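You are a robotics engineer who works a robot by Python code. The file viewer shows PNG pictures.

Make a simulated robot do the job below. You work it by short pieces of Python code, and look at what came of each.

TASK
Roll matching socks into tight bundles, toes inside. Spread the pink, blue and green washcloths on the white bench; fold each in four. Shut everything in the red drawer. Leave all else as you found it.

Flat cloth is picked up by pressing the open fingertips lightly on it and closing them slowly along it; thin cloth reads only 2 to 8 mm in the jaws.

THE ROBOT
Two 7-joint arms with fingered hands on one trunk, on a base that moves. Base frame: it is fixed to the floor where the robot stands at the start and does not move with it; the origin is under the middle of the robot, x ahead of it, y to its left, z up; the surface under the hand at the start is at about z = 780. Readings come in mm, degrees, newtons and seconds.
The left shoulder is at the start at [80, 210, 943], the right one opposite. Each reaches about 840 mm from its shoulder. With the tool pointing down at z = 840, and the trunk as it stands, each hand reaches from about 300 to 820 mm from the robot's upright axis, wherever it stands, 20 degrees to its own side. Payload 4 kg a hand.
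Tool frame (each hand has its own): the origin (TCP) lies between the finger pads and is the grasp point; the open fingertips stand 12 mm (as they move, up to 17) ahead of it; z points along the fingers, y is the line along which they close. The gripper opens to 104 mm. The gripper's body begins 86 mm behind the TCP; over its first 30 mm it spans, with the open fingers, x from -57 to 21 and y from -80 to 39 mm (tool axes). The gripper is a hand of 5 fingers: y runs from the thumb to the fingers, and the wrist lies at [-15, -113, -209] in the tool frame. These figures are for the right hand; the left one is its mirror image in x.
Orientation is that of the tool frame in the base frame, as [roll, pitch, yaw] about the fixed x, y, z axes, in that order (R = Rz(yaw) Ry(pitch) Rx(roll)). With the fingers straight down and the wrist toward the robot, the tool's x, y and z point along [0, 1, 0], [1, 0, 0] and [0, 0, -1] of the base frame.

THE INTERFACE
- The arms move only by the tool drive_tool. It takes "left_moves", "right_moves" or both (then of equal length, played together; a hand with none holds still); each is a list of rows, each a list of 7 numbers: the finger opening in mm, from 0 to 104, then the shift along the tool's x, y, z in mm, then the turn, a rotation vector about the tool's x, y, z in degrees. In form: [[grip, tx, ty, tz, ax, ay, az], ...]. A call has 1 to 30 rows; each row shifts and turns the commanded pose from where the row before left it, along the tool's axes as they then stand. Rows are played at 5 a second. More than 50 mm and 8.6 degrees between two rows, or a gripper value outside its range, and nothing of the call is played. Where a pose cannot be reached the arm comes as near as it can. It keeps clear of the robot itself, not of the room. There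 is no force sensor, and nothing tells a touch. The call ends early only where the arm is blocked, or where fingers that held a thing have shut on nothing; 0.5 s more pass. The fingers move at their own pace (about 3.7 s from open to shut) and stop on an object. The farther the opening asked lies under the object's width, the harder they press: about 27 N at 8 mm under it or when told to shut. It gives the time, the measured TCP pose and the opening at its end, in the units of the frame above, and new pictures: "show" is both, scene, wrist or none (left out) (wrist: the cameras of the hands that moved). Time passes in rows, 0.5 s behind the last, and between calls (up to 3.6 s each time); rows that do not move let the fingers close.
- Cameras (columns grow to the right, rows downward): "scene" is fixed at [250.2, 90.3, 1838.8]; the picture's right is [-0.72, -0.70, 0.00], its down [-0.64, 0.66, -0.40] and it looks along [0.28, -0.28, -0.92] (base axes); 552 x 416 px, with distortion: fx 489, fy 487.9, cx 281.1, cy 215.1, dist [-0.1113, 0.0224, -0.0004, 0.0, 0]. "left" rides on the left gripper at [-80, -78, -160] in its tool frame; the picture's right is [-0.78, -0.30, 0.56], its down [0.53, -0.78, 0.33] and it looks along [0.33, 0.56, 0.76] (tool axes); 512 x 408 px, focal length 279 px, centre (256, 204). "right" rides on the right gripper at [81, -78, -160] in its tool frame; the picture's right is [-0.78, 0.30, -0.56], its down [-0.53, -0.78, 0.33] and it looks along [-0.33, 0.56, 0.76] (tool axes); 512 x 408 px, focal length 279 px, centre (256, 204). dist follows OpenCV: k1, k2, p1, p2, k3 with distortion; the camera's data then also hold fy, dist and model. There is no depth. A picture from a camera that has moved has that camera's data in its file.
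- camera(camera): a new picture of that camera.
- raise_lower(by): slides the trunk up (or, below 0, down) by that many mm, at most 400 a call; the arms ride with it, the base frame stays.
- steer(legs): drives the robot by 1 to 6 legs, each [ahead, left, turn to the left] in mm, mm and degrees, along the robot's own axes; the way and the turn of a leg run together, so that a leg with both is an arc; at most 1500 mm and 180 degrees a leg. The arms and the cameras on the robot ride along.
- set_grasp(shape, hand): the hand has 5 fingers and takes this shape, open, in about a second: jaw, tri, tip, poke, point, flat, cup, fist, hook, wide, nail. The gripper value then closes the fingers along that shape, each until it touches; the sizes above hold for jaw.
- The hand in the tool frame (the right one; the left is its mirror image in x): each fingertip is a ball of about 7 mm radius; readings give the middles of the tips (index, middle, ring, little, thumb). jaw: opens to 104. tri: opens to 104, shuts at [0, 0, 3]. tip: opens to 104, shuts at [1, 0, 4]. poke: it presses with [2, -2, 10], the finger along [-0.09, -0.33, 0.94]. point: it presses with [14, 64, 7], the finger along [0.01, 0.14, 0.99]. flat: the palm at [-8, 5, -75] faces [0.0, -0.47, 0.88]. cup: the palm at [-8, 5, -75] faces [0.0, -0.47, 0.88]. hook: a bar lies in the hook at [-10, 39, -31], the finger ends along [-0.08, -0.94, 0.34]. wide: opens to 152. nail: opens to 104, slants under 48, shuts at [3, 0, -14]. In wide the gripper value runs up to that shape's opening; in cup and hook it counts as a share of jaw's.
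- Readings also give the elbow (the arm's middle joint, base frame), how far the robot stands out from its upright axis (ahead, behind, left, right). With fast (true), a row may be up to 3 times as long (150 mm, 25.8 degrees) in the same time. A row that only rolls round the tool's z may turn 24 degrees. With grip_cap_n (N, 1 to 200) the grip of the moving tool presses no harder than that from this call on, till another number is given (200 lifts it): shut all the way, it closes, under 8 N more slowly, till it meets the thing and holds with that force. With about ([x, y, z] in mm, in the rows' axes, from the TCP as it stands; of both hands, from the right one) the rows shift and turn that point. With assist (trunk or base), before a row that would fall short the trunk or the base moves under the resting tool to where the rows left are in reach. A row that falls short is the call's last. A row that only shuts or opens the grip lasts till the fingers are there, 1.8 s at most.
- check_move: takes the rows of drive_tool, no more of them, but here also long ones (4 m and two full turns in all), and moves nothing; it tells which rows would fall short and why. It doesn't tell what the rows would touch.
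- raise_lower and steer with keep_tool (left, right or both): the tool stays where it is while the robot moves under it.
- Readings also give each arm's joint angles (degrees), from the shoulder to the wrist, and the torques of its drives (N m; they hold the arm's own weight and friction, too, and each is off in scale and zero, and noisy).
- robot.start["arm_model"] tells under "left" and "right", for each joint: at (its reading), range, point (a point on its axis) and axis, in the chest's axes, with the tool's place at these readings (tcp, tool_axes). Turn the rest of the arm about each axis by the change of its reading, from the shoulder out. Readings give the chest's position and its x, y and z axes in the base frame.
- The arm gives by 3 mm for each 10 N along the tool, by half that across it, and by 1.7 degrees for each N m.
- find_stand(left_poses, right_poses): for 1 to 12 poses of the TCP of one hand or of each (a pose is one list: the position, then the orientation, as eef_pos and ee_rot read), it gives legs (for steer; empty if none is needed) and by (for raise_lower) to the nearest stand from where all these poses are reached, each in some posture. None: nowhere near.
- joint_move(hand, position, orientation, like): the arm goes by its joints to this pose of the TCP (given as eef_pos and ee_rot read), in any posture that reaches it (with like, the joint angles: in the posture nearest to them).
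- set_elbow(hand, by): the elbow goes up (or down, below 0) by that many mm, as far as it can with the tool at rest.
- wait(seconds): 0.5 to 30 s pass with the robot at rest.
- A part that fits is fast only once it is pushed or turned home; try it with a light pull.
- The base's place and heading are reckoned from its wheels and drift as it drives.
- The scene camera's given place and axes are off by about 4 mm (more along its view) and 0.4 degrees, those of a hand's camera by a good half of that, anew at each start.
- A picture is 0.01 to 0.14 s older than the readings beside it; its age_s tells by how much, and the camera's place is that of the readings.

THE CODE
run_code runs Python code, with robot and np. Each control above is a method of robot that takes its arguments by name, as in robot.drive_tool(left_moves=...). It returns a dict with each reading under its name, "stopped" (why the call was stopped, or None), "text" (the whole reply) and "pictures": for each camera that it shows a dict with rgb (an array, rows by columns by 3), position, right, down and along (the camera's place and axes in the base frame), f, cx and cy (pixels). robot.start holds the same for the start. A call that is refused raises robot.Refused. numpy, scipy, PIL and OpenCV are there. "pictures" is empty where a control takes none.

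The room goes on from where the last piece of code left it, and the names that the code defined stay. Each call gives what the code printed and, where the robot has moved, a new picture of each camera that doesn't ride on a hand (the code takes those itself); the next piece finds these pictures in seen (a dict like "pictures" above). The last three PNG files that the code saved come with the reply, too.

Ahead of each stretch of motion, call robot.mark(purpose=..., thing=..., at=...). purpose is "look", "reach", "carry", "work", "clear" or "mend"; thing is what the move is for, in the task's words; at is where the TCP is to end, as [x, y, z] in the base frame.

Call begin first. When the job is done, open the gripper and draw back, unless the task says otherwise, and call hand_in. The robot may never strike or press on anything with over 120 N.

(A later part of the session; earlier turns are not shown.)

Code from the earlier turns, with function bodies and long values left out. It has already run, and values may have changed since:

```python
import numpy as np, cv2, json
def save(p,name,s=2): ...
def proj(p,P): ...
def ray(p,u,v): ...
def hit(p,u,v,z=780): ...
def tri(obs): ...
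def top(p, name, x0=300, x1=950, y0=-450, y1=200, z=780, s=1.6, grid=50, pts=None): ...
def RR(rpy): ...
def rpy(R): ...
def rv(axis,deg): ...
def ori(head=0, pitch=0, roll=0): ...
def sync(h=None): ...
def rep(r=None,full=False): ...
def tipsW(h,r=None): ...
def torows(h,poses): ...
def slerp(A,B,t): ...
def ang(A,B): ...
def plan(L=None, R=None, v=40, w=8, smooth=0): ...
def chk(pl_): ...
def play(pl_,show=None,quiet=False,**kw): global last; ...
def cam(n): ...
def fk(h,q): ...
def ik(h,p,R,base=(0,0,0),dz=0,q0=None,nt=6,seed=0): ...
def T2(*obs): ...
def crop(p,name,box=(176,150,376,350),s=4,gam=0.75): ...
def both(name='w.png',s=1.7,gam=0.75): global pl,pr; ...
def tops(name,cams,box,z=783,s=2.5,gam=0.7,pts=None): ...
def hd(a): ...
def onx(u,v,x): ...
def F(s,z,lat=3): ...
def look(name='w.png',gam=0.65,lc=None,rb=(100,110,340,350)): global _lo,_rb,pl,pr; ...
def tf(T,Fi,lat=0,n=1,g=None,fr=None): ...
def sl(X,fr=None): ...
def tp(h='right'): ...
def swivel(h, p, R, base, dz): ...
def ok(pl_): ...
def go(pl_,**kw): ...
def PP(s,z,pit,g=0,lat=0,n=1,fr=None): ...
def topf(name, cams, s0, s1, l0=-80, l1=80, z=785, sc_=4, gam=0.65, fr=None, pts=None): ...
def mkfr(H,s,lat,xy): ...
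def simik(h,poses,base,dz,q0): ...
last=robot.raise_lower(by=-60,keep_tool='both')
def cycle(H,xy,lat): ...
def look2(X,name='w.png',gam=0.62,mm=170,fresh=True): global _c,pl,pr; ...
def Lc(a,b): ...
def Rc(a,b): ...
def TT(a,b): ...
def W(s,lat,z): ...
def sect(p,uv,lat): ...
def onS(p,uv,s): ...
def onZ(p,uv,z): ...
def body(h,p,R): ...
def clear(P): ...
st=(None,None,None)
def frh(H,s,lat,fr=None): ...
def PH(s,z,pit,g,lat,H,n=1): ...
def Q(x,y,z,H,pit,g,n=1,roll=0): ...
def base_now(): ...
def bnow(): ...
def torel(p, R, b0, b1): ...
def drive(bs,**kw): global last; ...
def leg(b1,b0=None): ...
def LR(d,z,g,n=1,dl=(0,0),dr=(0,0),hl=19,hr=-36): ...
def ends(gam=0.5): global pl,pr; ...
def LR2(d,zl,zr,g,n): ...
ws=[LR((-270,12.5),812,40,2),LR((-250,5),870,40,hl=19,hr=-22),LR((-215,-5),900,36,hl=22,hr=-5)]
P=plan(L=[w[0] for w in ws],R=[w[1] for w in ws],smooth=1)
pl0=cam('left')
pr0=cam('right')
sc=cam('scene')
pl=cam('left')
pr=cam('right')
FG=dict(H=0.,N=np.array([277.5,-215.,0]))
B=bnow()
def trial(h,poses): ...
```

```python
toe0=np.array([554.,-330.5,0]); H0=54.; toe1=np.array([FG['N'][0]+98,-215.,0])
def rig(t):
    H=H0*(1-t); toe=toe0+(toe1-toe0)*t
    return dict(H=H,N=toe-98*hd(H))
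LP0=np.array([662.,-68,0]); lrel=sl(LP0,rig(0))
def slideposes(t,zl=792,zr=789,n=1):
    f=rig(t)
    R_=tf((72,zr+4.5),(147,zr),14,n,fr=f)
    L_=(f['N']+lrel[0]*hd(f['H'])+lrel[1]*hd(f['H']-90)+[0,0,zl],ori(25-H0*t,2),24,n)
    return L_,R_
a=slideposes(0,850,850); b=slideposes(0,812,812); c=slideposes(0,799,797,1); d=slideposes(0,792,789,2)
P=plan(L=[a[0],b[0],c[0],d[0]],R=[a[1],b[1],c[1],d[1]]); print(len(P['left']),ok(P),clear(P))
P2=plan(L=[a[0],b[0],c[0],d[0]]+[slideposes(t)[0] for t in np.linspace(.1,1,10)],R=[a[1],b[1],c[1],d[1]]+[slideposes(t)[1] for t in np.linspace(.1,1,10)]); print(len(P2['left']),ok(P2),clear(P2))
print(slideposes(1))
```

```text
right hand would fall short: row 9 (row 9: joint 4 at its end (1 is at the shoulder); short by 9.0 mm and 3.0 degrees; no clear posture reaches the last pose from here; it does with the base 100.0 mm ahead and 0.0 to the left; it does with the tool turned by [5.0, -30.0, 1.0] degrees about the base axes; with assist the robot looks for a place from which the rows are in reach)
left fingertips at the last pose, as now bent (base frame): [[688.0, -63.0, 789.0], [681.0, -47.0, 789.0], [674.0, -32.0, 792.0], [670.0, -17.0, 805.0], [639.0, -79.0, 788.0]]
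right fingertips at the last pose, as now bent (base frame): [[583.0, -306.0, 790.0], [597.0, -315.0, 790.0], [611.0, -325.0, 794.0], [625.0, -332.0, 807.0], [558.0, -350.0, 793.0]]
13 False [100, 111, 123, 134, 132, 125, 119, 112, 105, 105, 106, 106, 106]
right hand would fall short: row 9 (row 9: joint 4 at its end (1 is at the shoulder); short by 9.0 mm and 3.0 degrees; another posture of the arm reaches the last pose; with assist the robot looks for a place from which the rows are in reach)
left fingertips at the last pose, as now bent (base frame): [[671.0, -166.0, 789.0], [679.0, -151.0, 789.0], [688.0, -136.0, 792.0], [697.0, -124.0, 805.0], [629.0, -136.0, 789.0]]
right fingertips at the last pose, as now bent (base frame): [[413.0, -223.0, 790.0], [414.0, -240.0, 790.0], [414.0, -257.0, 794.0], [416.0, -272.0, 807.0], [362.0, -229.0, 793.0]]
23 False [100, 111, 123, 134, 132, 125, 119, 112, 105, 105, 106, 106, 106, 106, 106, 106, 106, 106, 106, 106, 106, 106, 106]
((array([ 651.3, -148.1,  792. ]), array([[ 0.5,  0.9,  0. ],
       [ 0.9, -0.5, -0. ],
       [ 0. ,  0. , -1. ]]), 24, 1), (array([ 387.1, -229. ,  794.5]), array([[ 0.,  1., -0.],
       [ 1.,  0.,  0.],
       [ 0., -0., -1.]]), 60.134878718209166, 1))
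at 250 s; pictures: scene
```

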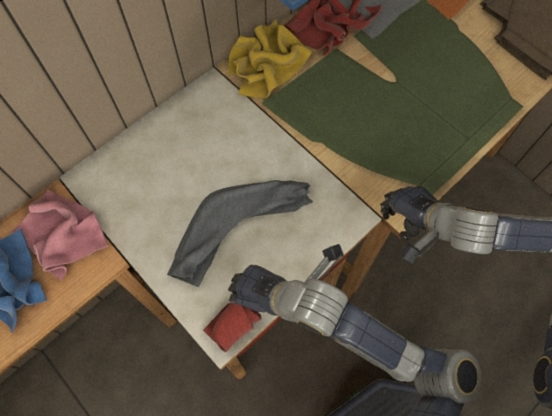

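```python
def slideposes(t,zl=792,zr=789,n=1):
    f=rig(t)
    c=f['N']+147*hd(f['H'])+17*hd(f['H']-90)
    f2=mkfr(f['H']*0.6,147,17,c[:2])
    R_=tf((72,zr+4.5),(147,zr),14,n,fr=f2)
    L_=(f['N']+lrel[0]*hd(f['H'])+lrel[1]*hd(f['H']-90)+[0,0,zl],ori(25-H0*t,2),24,n)
    return L_,R_
a=slideposes(0,845,840); b=slideposes(0,812,812); c=slideposes(0,799,797,1); d=slideposes(0,792,789,2)
P=plan(L=[a[0],b[0],c[0],d[0]],R=[a[1],b[1],c[1],d[1]])
P2=plan(L=[a[0],b[0],c[0],d[0]]+[slideposes(t)[0] for t in np.linspace(.1,1,10)],R=[a[1],b[1],c[1],d[1]]+[slideposes(t)[1] for t in np.linspace(.1,1,10)]); print(len(P2['left']),ok(P2),clear(P2))
if ok(P2):
    robot.mark(purpose='reach',thing='grey socks',at=[float(x) for x in d[1][0]])
    FR=FG; go(P); both()
```

```text
20 True [98, 109, 119, 124, 115, 105, 103, 104, 104, 104, 104, 105, 105, 105, 105, 106, 106, 106, 106, 106]
  tips s,lat,z (idx,mid,ring,lit,th): [[405.9, -149.8, 791.2], [398.8, -165.3, 790.6], [391.3, -181.5, 795.1], [387.2, -194.5, 807.2], [367.3, -138.2, 791.7]] gap 25.4 err [ 1.2 -0.1  2.9] q [-22, 83, 57, 26, -81, -66, 40] elb [251.0, -62.0, 950.0] t 252.7
  tips s,lat,z (idx,mid,ring,lit,th): [[314.1, 78.0, 791.1], [324.2, 93.0, 792.0], [333.4, 106.7, 795.6], [343.2, 117.4, 808.0], [254.8, 123.2, 794.6]] gap 59.5 err [0.8 0.3 2. ] q [14, 85, -67, 35, 84, -67, -28] elb [189.0, -439.0, 960.0] t 252.7
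at 253 s; pictures: scene, w.png
```

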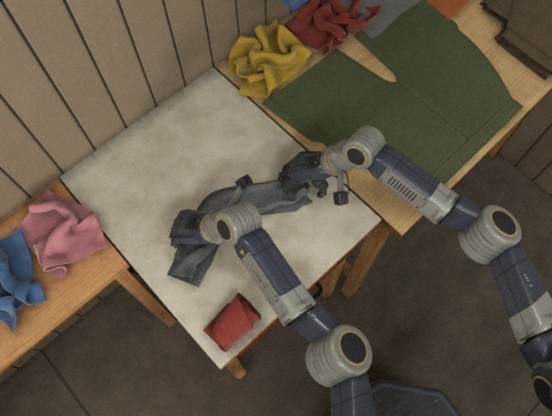

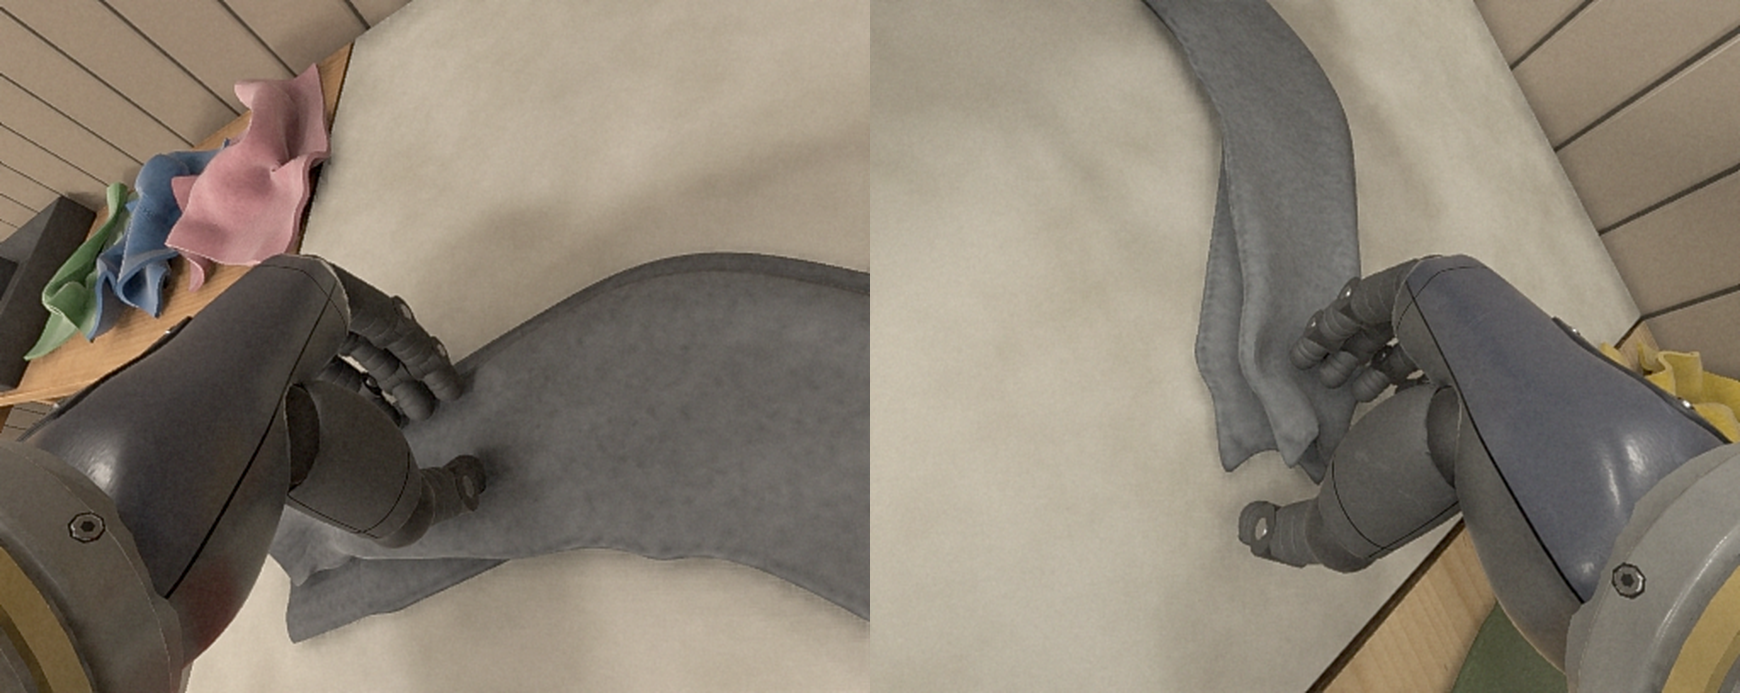

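```python
ts=[0.03,0.09,0.17,0.26,0.35,0.44,0.53,0.62,0.71,0.79,0.86,0.91,0.93]
W_=[slideposes(t,792,788) for t in ts]
P=plan(L=[w[0] for w in W_],R=[w[1] for w in W_]); print(len(P['left']),ok(P))
robot.mark(purpose='carry',thing='grey socks',at=[float(x) for x in W_[-1][1][0]])
go(P); both(); sc=cam('scene')
topf('t.png',[pr,sc],80,300,-80,80,z=784,sc_=4)
```

```text
13 True
  tips s,lat,z (idx,mid,ring,lit,th): [[398.3, -65.0, 791.6], [405.6, -80.3, 791.2], [413.2, -96.5, 795.8], [420.5, -107.9, 808.0], [364.6, -87.2, 792.2]] gap 23.5 err [1.8 1.7 3.4] q [-20, 87, 73, 28, -59, -58, -23] elb [256.0, -60.0, 971.0] t 255.8
  tips s,lat,z (idx,mid,ring,lit,th): [[162.2, 12.6, 790.8], [161.6, 30.2, 791.6], [163.0, 47.0, 795.1], [166.0, 61.1, 807.6], [86.7, 21.5, 794.0]] gap 62.4 err [1.4 0.1 2.5] q [29, 82, -80, 97, 56, -79, 52] elb [140.0, -504.0, 950.0] t 255.8
at 256 s; pictures: scene, w.png, t.png
```

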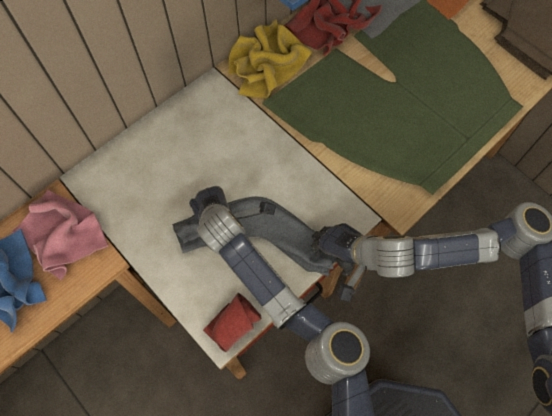

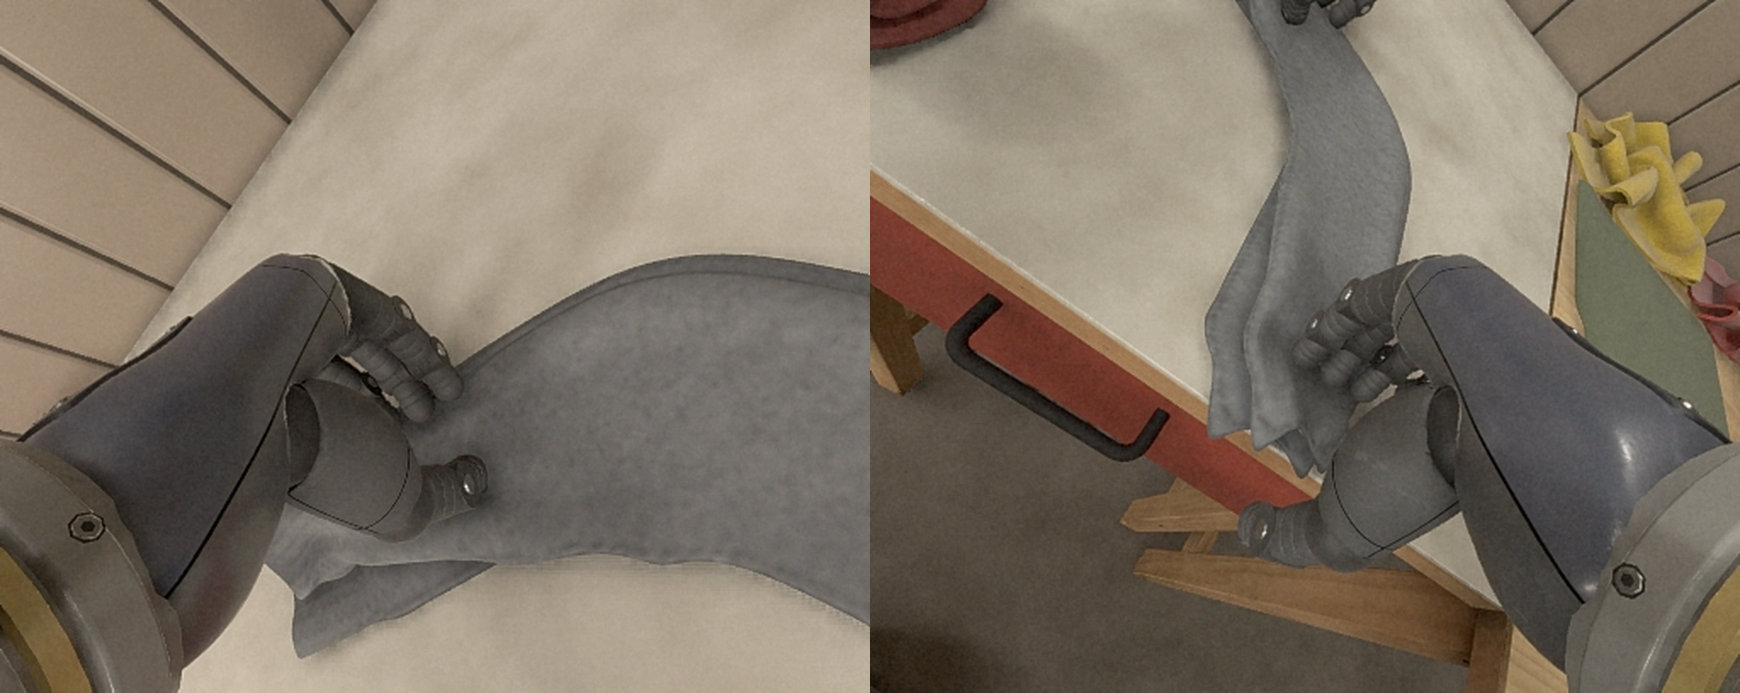

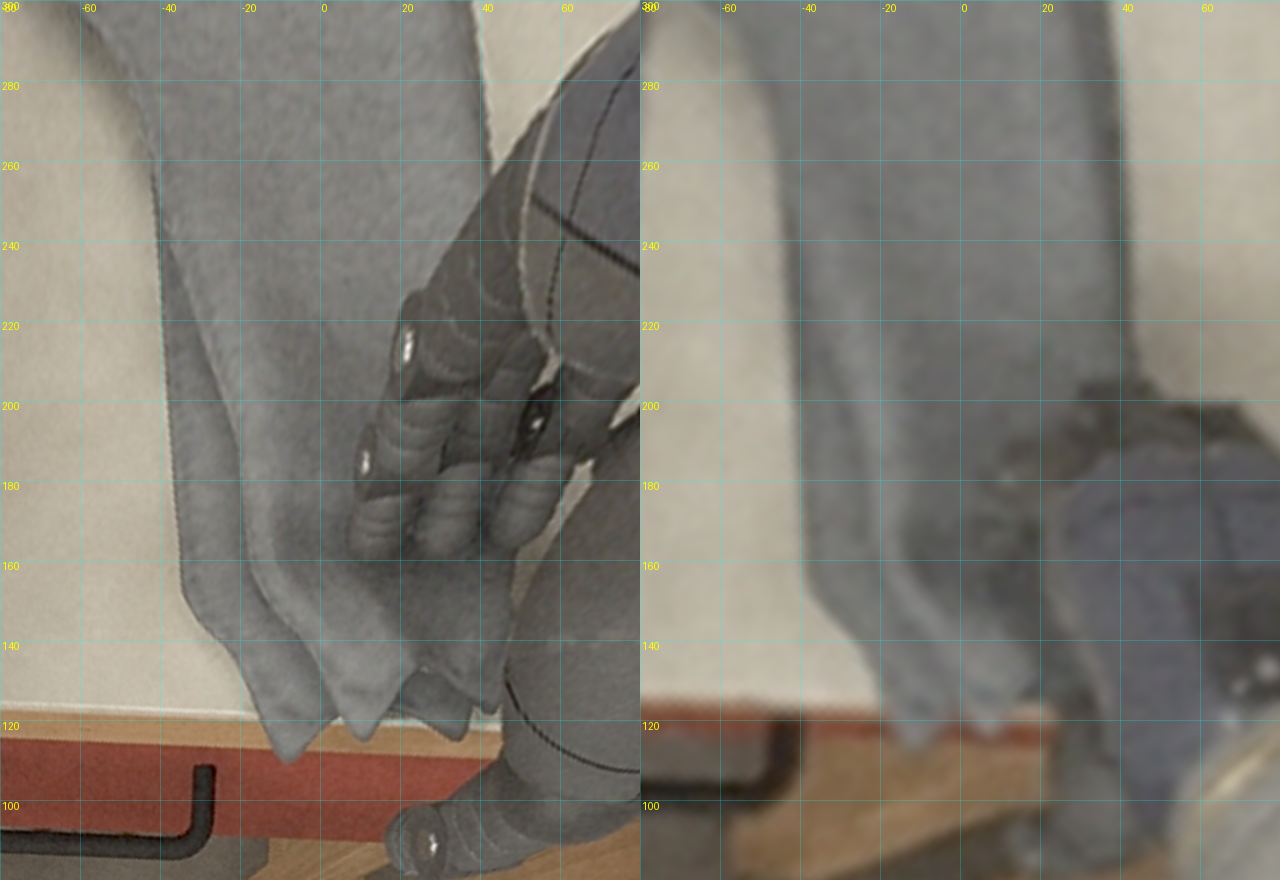

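```python
e=slideposes(1,792,788)
Le=(e[0][0]+[-7,0,0],)+e[0][1:3]+(3,)
Fi=(140,790.3)
Rw=[tf((65,792.5),(140,788),14,3),tf((70,776),Fi,14,2),tf((90,758),Fi,14,3),tf((107,758),Fi,14,3)]
Lw=[Le,(Le[0]+[0,0,20],Le[1],24,1),Q(600,-110,855,-18,4,28),Q(520,-60,875,-8,8,34)]
P=plan(L=Lw,R=Rw); print(len(P['left']),ok(P),clear(P))
robot.mark(purpose='reach',thing='grey socks',at=[float(x) for x in Rw[-1][0]])
if ok(P):
    go(P); look2(W(120,14,785),mm=150)
```

```text
11 True [106, 106, 106, 121, 134, 139, 147, 158, 156, 158, 162]
  tips s,lat,z (idx,mid,ring,lit,th): [[266.0, -145.2, 874.8], [268.1, -162.2, 874.5], [271.8, -179.2, 878.4], [274.5, -193.5, 891.6], [219.3, -157.9, 868.1]] gap 33.0 err [ 0.6 -0.3  0.4] q [-52, 86, 71, 89, -62, -70, -33] elb [129.0, -160.0, 971.0] t 259.2
  tips s,lat,z (idx,mid,ring,lit,th): [[140.6, 8.0, 789.8], [141.0, 25.0, 790.9], [137.5, 41.4, 793.2], [129.5, 57.4, 802.7], [106.7, 14.3, 757.1]] gap 30.6 err [ 0.2  0.2 -0. ] q [44, 59, -111, 114, -31, -65, 91] elb [56.0, -522.0, 848.0] t 259.2
at 259 s; pictures: scene, w.png
```

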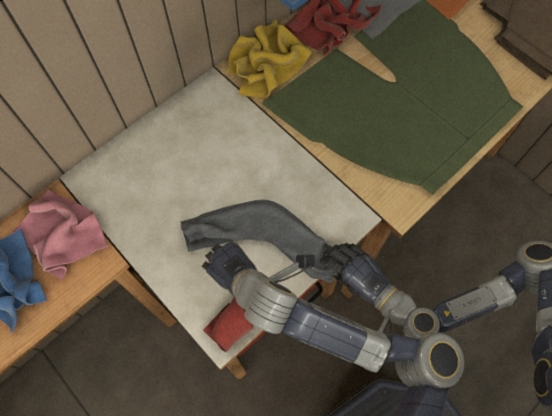

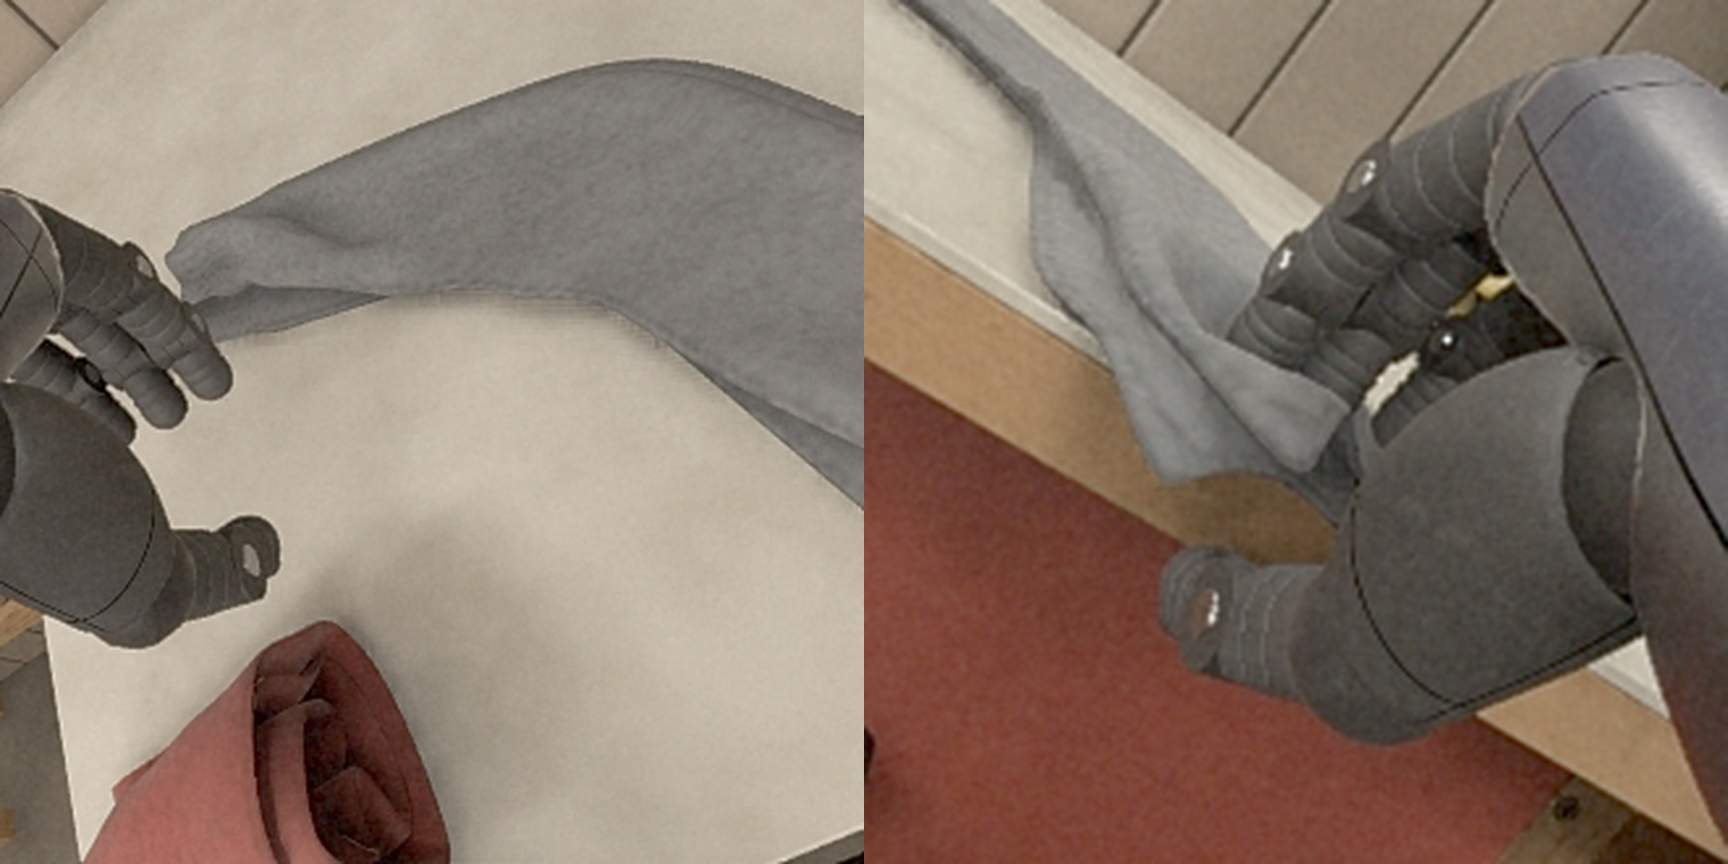

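```python
print(onZ(pr,Rc(1255,472),779),onZ(pr,Rc(1168,482),778),onZ(pr,Rc(1330,520),778),onZ(pr,Rc(1020,305),780),onZ(pr,Rc(1640,705),780))
Rw=[tf((110.5,766),Fi,15,2),tf((111,780),Fi,15,3),tf((113,792),Fi,15,3),tf((121,793),Fi,15,2),tf((126,793),Fi,15,3,g=0)]
P=plan(R=Rw); print(len(P['right']),ok(P),[round(x[2]) for x in Rw])
robot.mark(purpose='reach',thing='grey socks',at=[float(x) for x in Rw[-1][0]])
if ok(P):
    go(P); look2(W(130,14,790),mm=150)
```

```text
[109.   6. 779.] [ 89. -13. 778.] [111.  24. 778.] [117. -39. 780.] [106.  96. 780.]
13 True [23, 16, 12, 4, 0]
  tips s,lat,z (idx,mid,ring,lit,th): [[137.6, 8.9, 791.3], [136.6, 25.8, 791.6], [134.5, 42.8, 795.6], [137.1, 57.7, 807.3], [119.2, 14.9, 793.8]] gap 0.0 err [1.3 0.2 0.4] q [25, 84, -80, 91, 59, -80, 53] elb [154.0, -491.0, 963.0] t 262.3
at 262 s; pictures: scene, w.png
```

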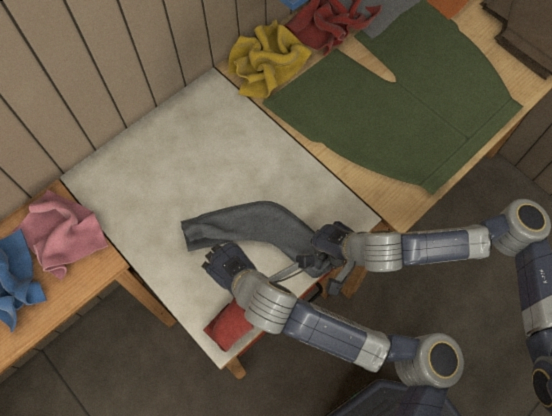

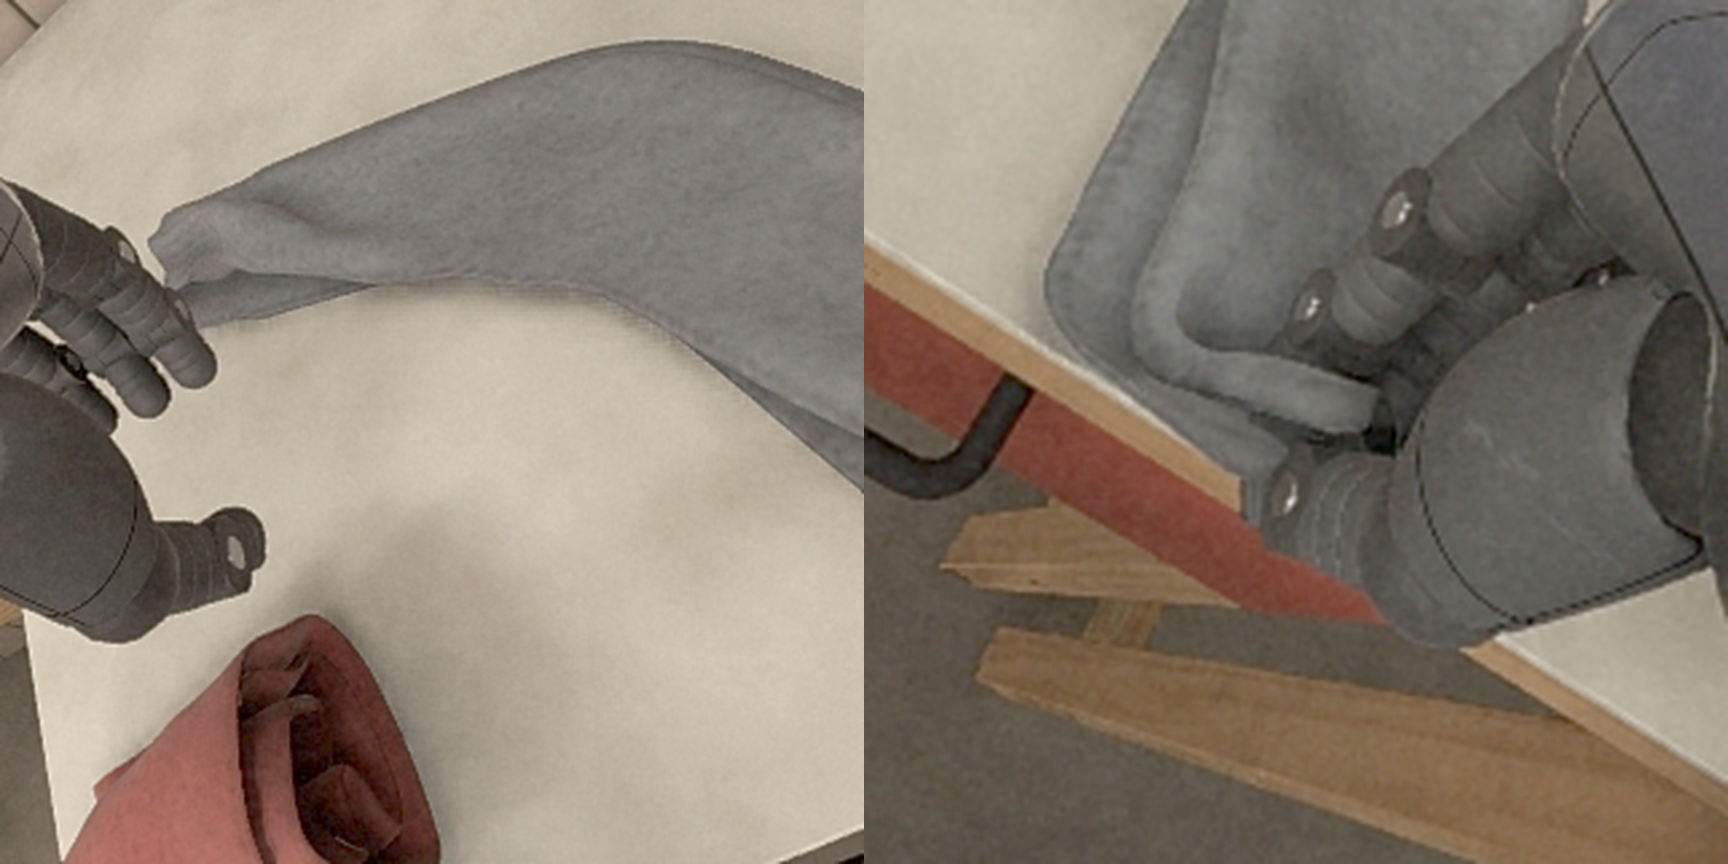

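```python
rep(full=True)
uu,vv=proj(pr,W(122,10,788)); print(uu,vv)
a=crop(pr,None,(int(uu-45),int(vv-45),int(uu+45),int(vv+45)),10,0.45); a.save('w.png')
topf('t.png',[pr],80,200,-60,70,z=780,sc_=7,gam=0.5)
```

```text
t 262.3 stopped None base [-107.3, -74.8, -11.6] chest [-105.5, -74.7, 995.1]
  left [520.7 -59.9 875.1] err [0.7 0.1 0.1] aerr [ 0.2 -0.1 -0.1] gap 33.0 q [-52, 86, 71, 89, -62, -70, -33] elb [129.0, -160.0, 970.0]
    tips [[-6.2, 23.7, 4.0], [10.9, 23.3, 4.3], [28.3, 25.1, 0.6], [42.9, 27.6, -12.3], [-0.2, -24.8, 3.8]] tau [-0.47, 13.28, -5.6, 1.35, 0.35, 0.69, 0.0]
  right [ 412.1 -229.8  795.3] err [1.3 0.2 0.4] aerr [-0.3 -0.1  0.2] gap 0.0 q [25, 84, -80, 91, 59, -80, 53] elb [154.0, -491.0, 963.0]
    tips [[5.9, 3.4, 3.7], [-11.0, 2.3, 3.6], [-28.0, -0.2, -0.1], [-43.0, 1.3, -11.9], [0.0, -15.2, 2.9]] tau [-0.25, 11.42, 4.79, 0.53, -0.17, 0.17, 0.08]
233.2032348046901 270.77067063060156
at 262 s; pictures: w.png, t.png
```

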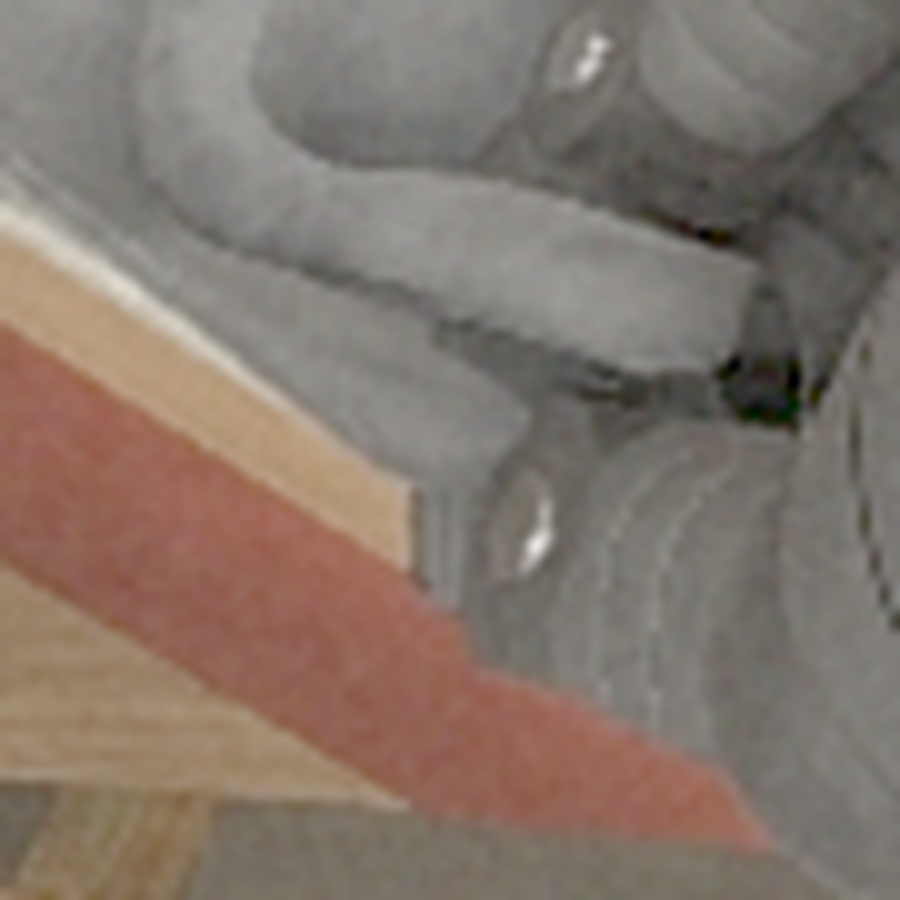

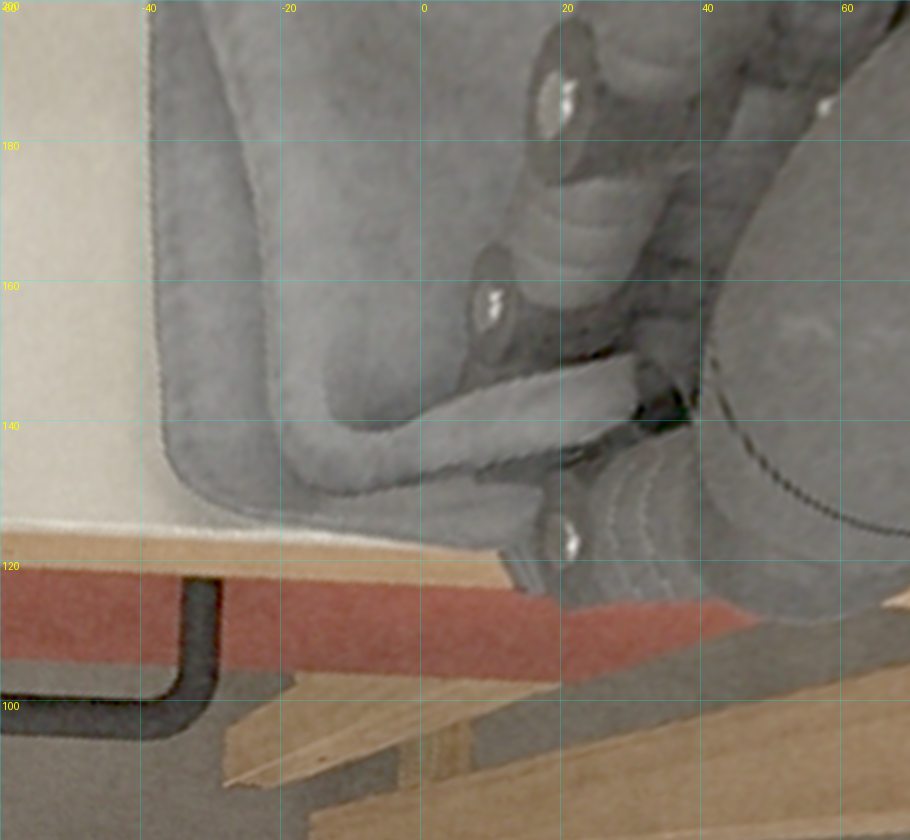

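```python
Rw=[PP(120,798,-3,0,15,n=2),PP(92,802,-5,0,15),PP(76,807,-14,0,15),PP(84,814,-27,0,15),PP(104,816,-40,0,15),PP(120,813,-48,0,15),PP(128,810,-50,0,15)]
Lw=[PP(205,875,12,36,-175),PP(150,872,20,40,-195),PP(95,858,30,44,-195),PP(62,835,40,48,-160),PP(50,812,46,50,-115),PP(50,800,48,52,-80),PP(56,795,50,52,-50)]
P=plan(L=Lw,R=Rw); print(len(P['left']),ok(P),clear(P))
if ok(P) and min(clear(P))>14:
    robot.mark(purpose='work',thing='grey socks',at=[float(x) for x in Rw[-1][0]])
    go(P); look2(W(115,0,797),mm=170)
    sc=cam('scene'); topf('t.png',[pr,sc],60,260,-80,80,z=785,sc_=4)
```

```text
12 True [34, 27, 10, 7, 20, 58, 80, 91, 96, 109, 94, 73]
at 263 s; pictures: scene
```

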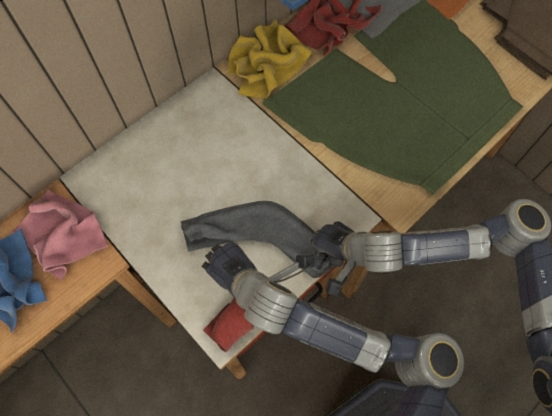

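```python
Lw=[PP(205,877,12,36,-190),PP(150,875,20,40,-218),PP(95,858,30,44,-208),PP(62,835,40,48,-165),PP(50,812,46,50,-115),PP(50,800,48,52,-80),PP(56,795,50,52,-50)]
P=plan(L=Lw,R=Rw); print(len(P['left']),ok(P),clear(P))
if ok(P) and min(clear(P))>14:
    robot.mark(purpose='work',thing='grey socks',at=[float(x) for x in Rw[-1][0]])
    go(P); look2(W(115,0,797),mm=170)
    sc=cam('scene'); topf('t.png',[pr,sc],60,260,-80,80,z=785,sc_=4)
```

```text
12 True [37, 35, 26, 29, 34, 64, 88, 95, 98, 109, 94, 73]
  tips s,lat,z (idx,mid,ring,lit,th): [[80.8, -43.6, 816.9], [81.0, -61.4, 817.7], [78.0, -78.3, 821.5], [70.1, -93.9, 829.7], [36.3, -49.8, 767.3]] gap 51.2 err [0.5 0.3 0. ] q [-88, 8, 30, 109, -81, -71, 62] elb [-1.0, 93.0, 695.0] t 268.4
  tips s,lat,z (idx,mid,ring,lit,th): [[128.5, 9.1, 804.8], [128.1, 26.4, 806.9], [129.1, 43.0, 810.1], [139.2, 58.0, 816.6], [120.1, 14.8, 816.6]] gap 0.0 err [ 1.1  0.  -0.2] q [-2, 91, -78, 32, 84, -109, 22] elb [219.0, -368.0, 994.0] t 268.4
at 268 s; pictures: scene, w.png, t.png
```

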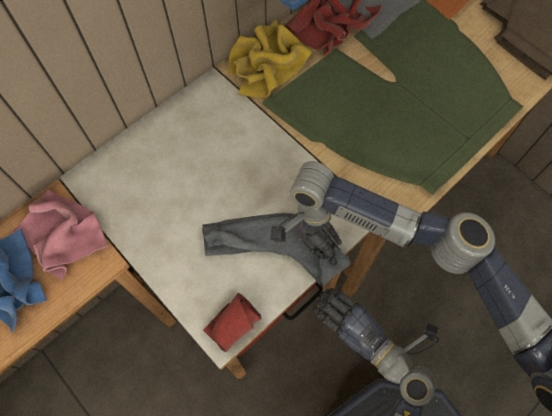

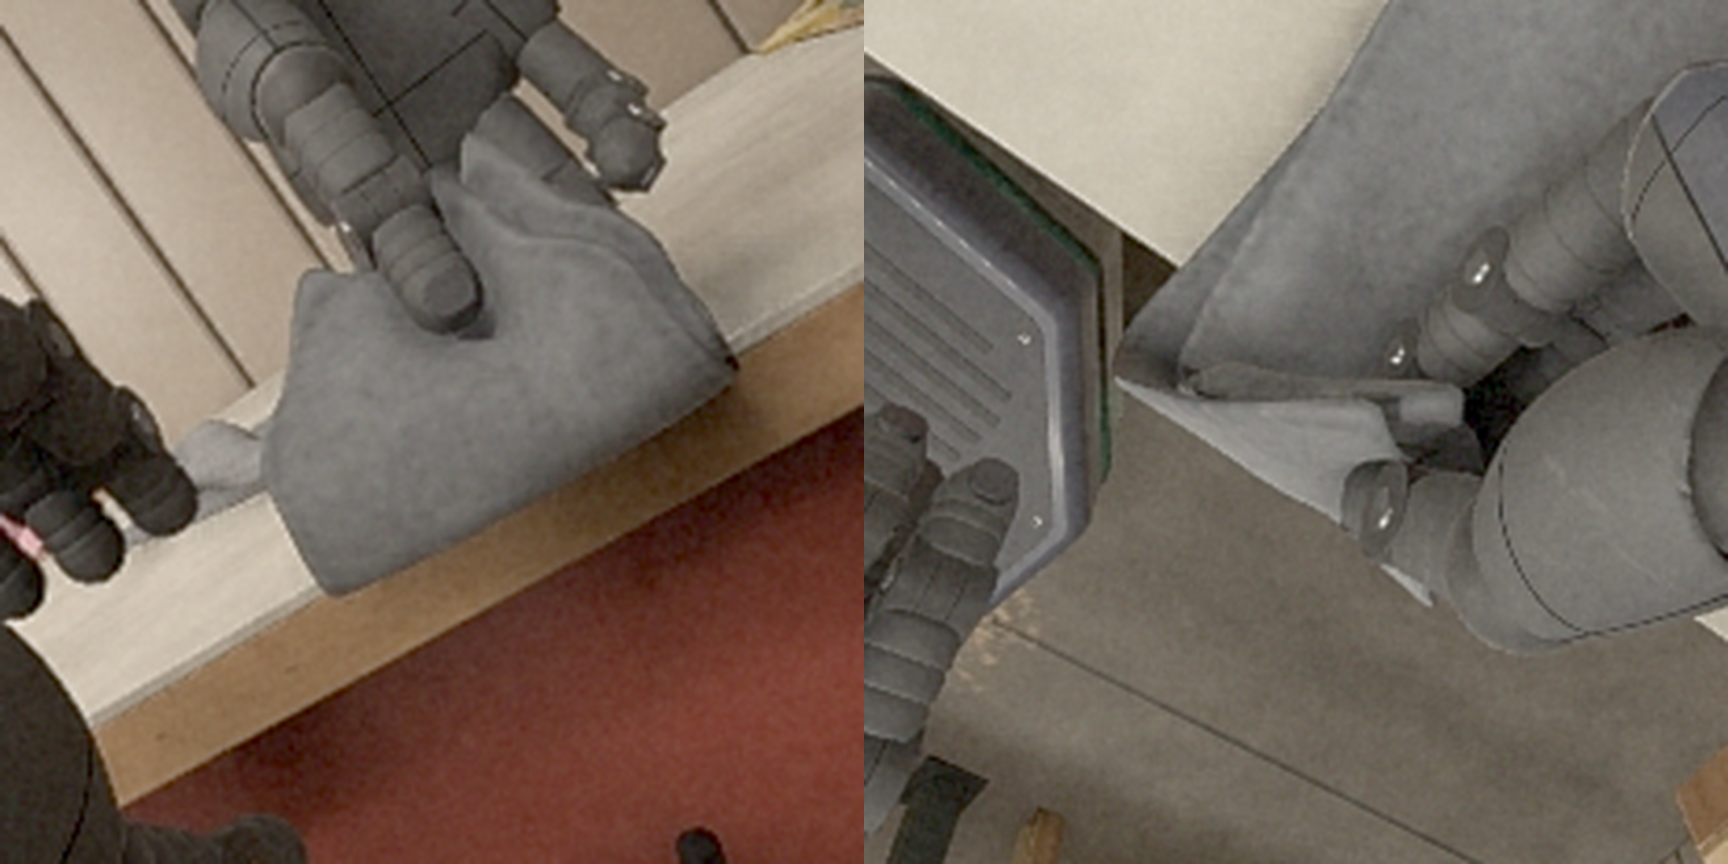

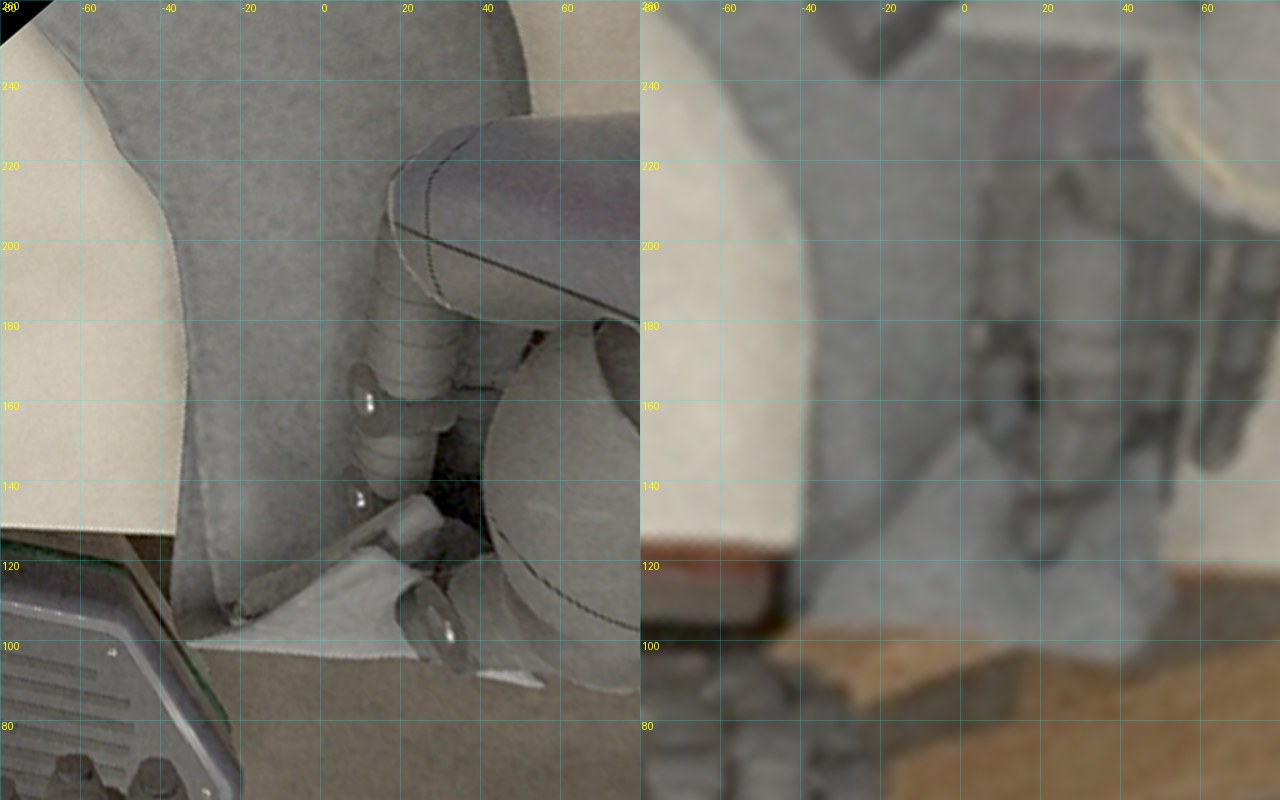

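```python
print(TT((335,595),(1118,372)),TT((305,272),(1385,402)))
Lw=[tf((68,763),(100,824),-25,n=3),tf((100,763),(119,824),-11,n=2),tf((106,772),(120,820),-11,n=3),tf((108,786),(117,806),-11,n=5),tf((109,787),(117,803),-11,n=3,g=0)]
P=plan(L=Lw); print(len(P['left']),ok(P),clear(P),[round(x[2]) for x in Lw])
if ok(P):
    robot.mark(purpose='reach',thing='grey socks',at=[float(x) for x in Lw[-1][0]])
    go(P,grip_cap_n=10)
    look2(W(115,0,797),mm=150)
```

```text
(array([100., -32., 784.]), np.float64(1.6)) (array([146.,  -7., 837.]), np.float64(1.0))
16 True [62, 50, 39, 26, 13, 12, 11, 10, 10, 10, 10, 10, 10, 10, 10, 10] [54, 49, 35, 7, 0]
  tips s,lat,z (idx,mid,ring,lit,th): [[119.5, -4.3, 809.4], [117.9, -22.0, 806.9], [114.1, -39.6, 805.4], [103.3, -54.6, 811.4], [108.8, -11.3, 790.5]] gap 13.7 err [0.2 0.5 0.8] q [-78, 13, 29, 89, -108, -59, 87] elb [3.0, 66.0, 698.0] t 272.0
at 272 s; pictures: scene, w.png
```

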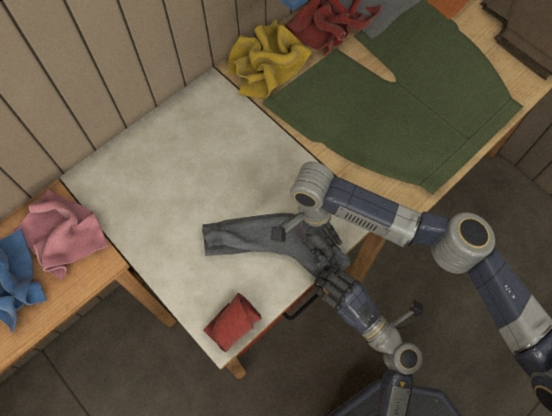

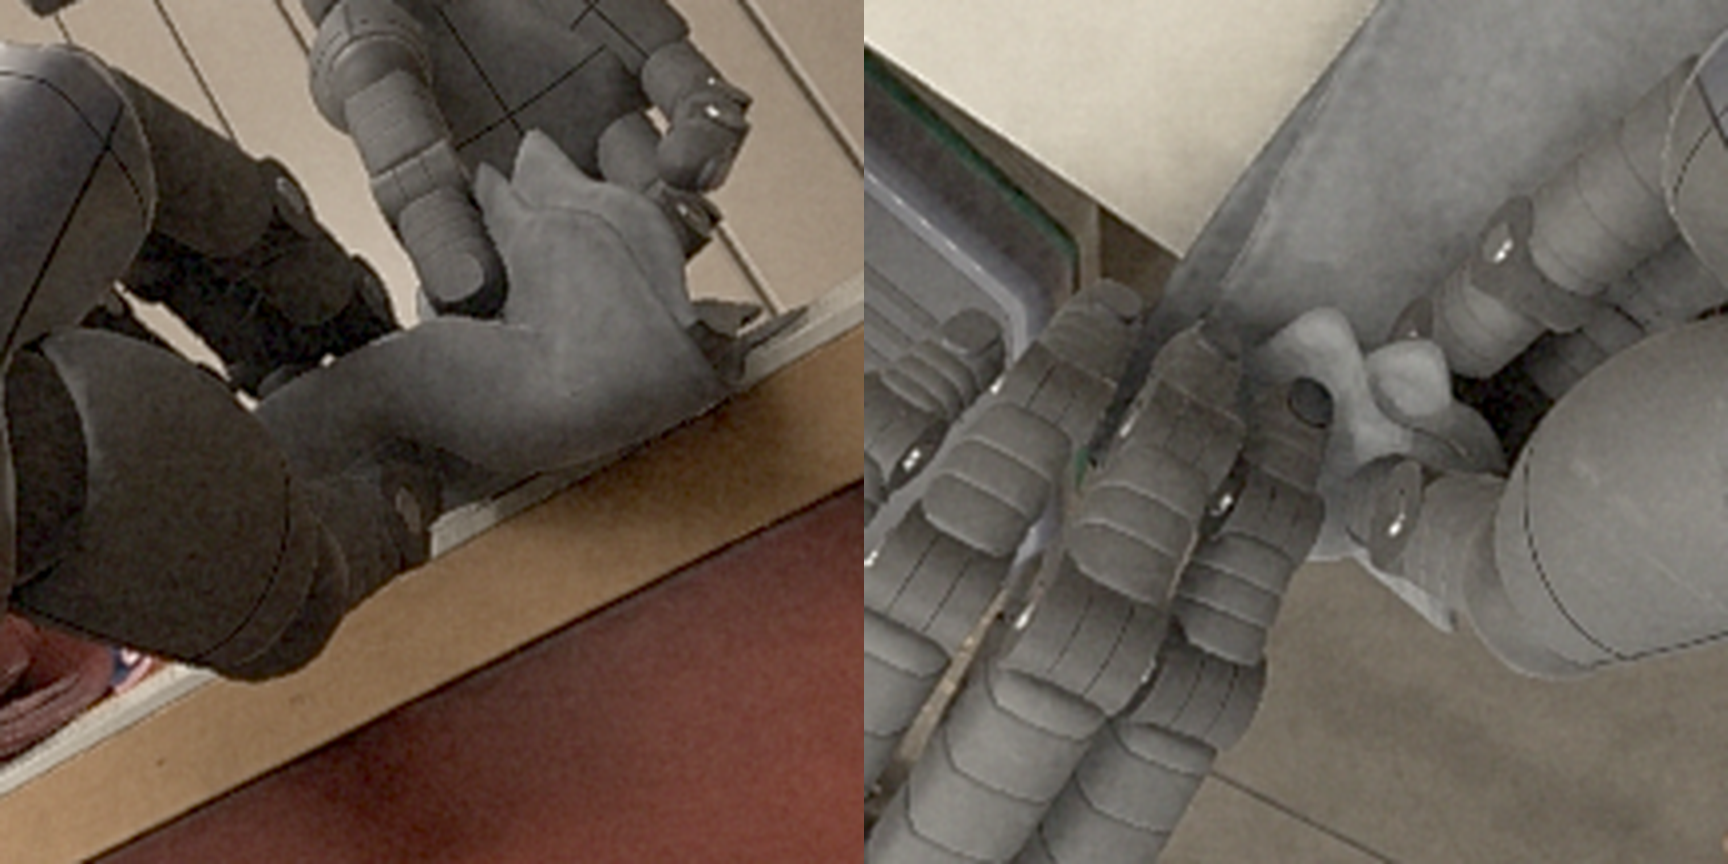

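```python
Lw=[st,PP(109,797,54,0,-11),PP(104,797,44,0,-11),PP(88,800,30,0,-11),PP(70,807,14,0,-11),PP(64,815,-4,0,-11),PP(82,821,-22,0,-11),PP(108,820,-39,0,-11),PP(131,812,-50,0,-11)]
Rw=[PP(131,812,-48,14,16,n=2),PP(155,826,-34,24,26),PP(165,850,-15,30,115),PP(150,857,-5,34,195),PP(110,857,10,38,225),PP(70,850,28,42,215),PP(48,830,40,44,165),PP(44,810,46,46,115),PP(52,796,48,46,70)]
P=plan(L=Lw,R=Rw); print(len(P['left']),ok(P),clear(P))
if ok(P) and min(clear(P))>9:
    robot.mark(purpose='work',thing='grey socks',at=[float(x) for x in Lw[-1][0]])
    go(P); look2(W(115,5,797),mm=170)
    sc=cam('scene'); topf('t.png',[pl,sc],60,260,-80,80,z=785,sc_=4)
```

```text
23 True [12, 13, 25, 36, 58, 82, 108, 126, 130, 140, 98, 58, 29, 26, 51, 81, 91, 99, 100, 108, 110, 100, 89]
  tips s,lat,z (idx,mid,ring,lit,th): [[134.6, -5.0, 801.4], [134.3, -20.6, 803.3], [134.0, -39.2, 808.4], [145.0, -52.4, 814.6], [124.5, -10.0, 816.8]] gap 7.4 err [0.6 0.  0.2] q [-34, 89, 70, 29, -67, -111, 19] elb [208.0, -113.0, 983.0] t 277.9
  tips s,lat,z (idx,mid,ring,lit,th): [[74.9, 65.9, 814.9], [75.6, 83.5, 815.5], [72.3, 99.7, 818.2], [64.9, 114.7, 827.4], [35.2, 71.1, 771.4]] gap 45.4 err [ 0.7 -1.4  0. ] q [106, 26, -130, 129, -24, -34, 42] elb [-153.0, -417.0, 732.0] t 277.9
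at 278 s; pictures: scene, w.png, t.png
```

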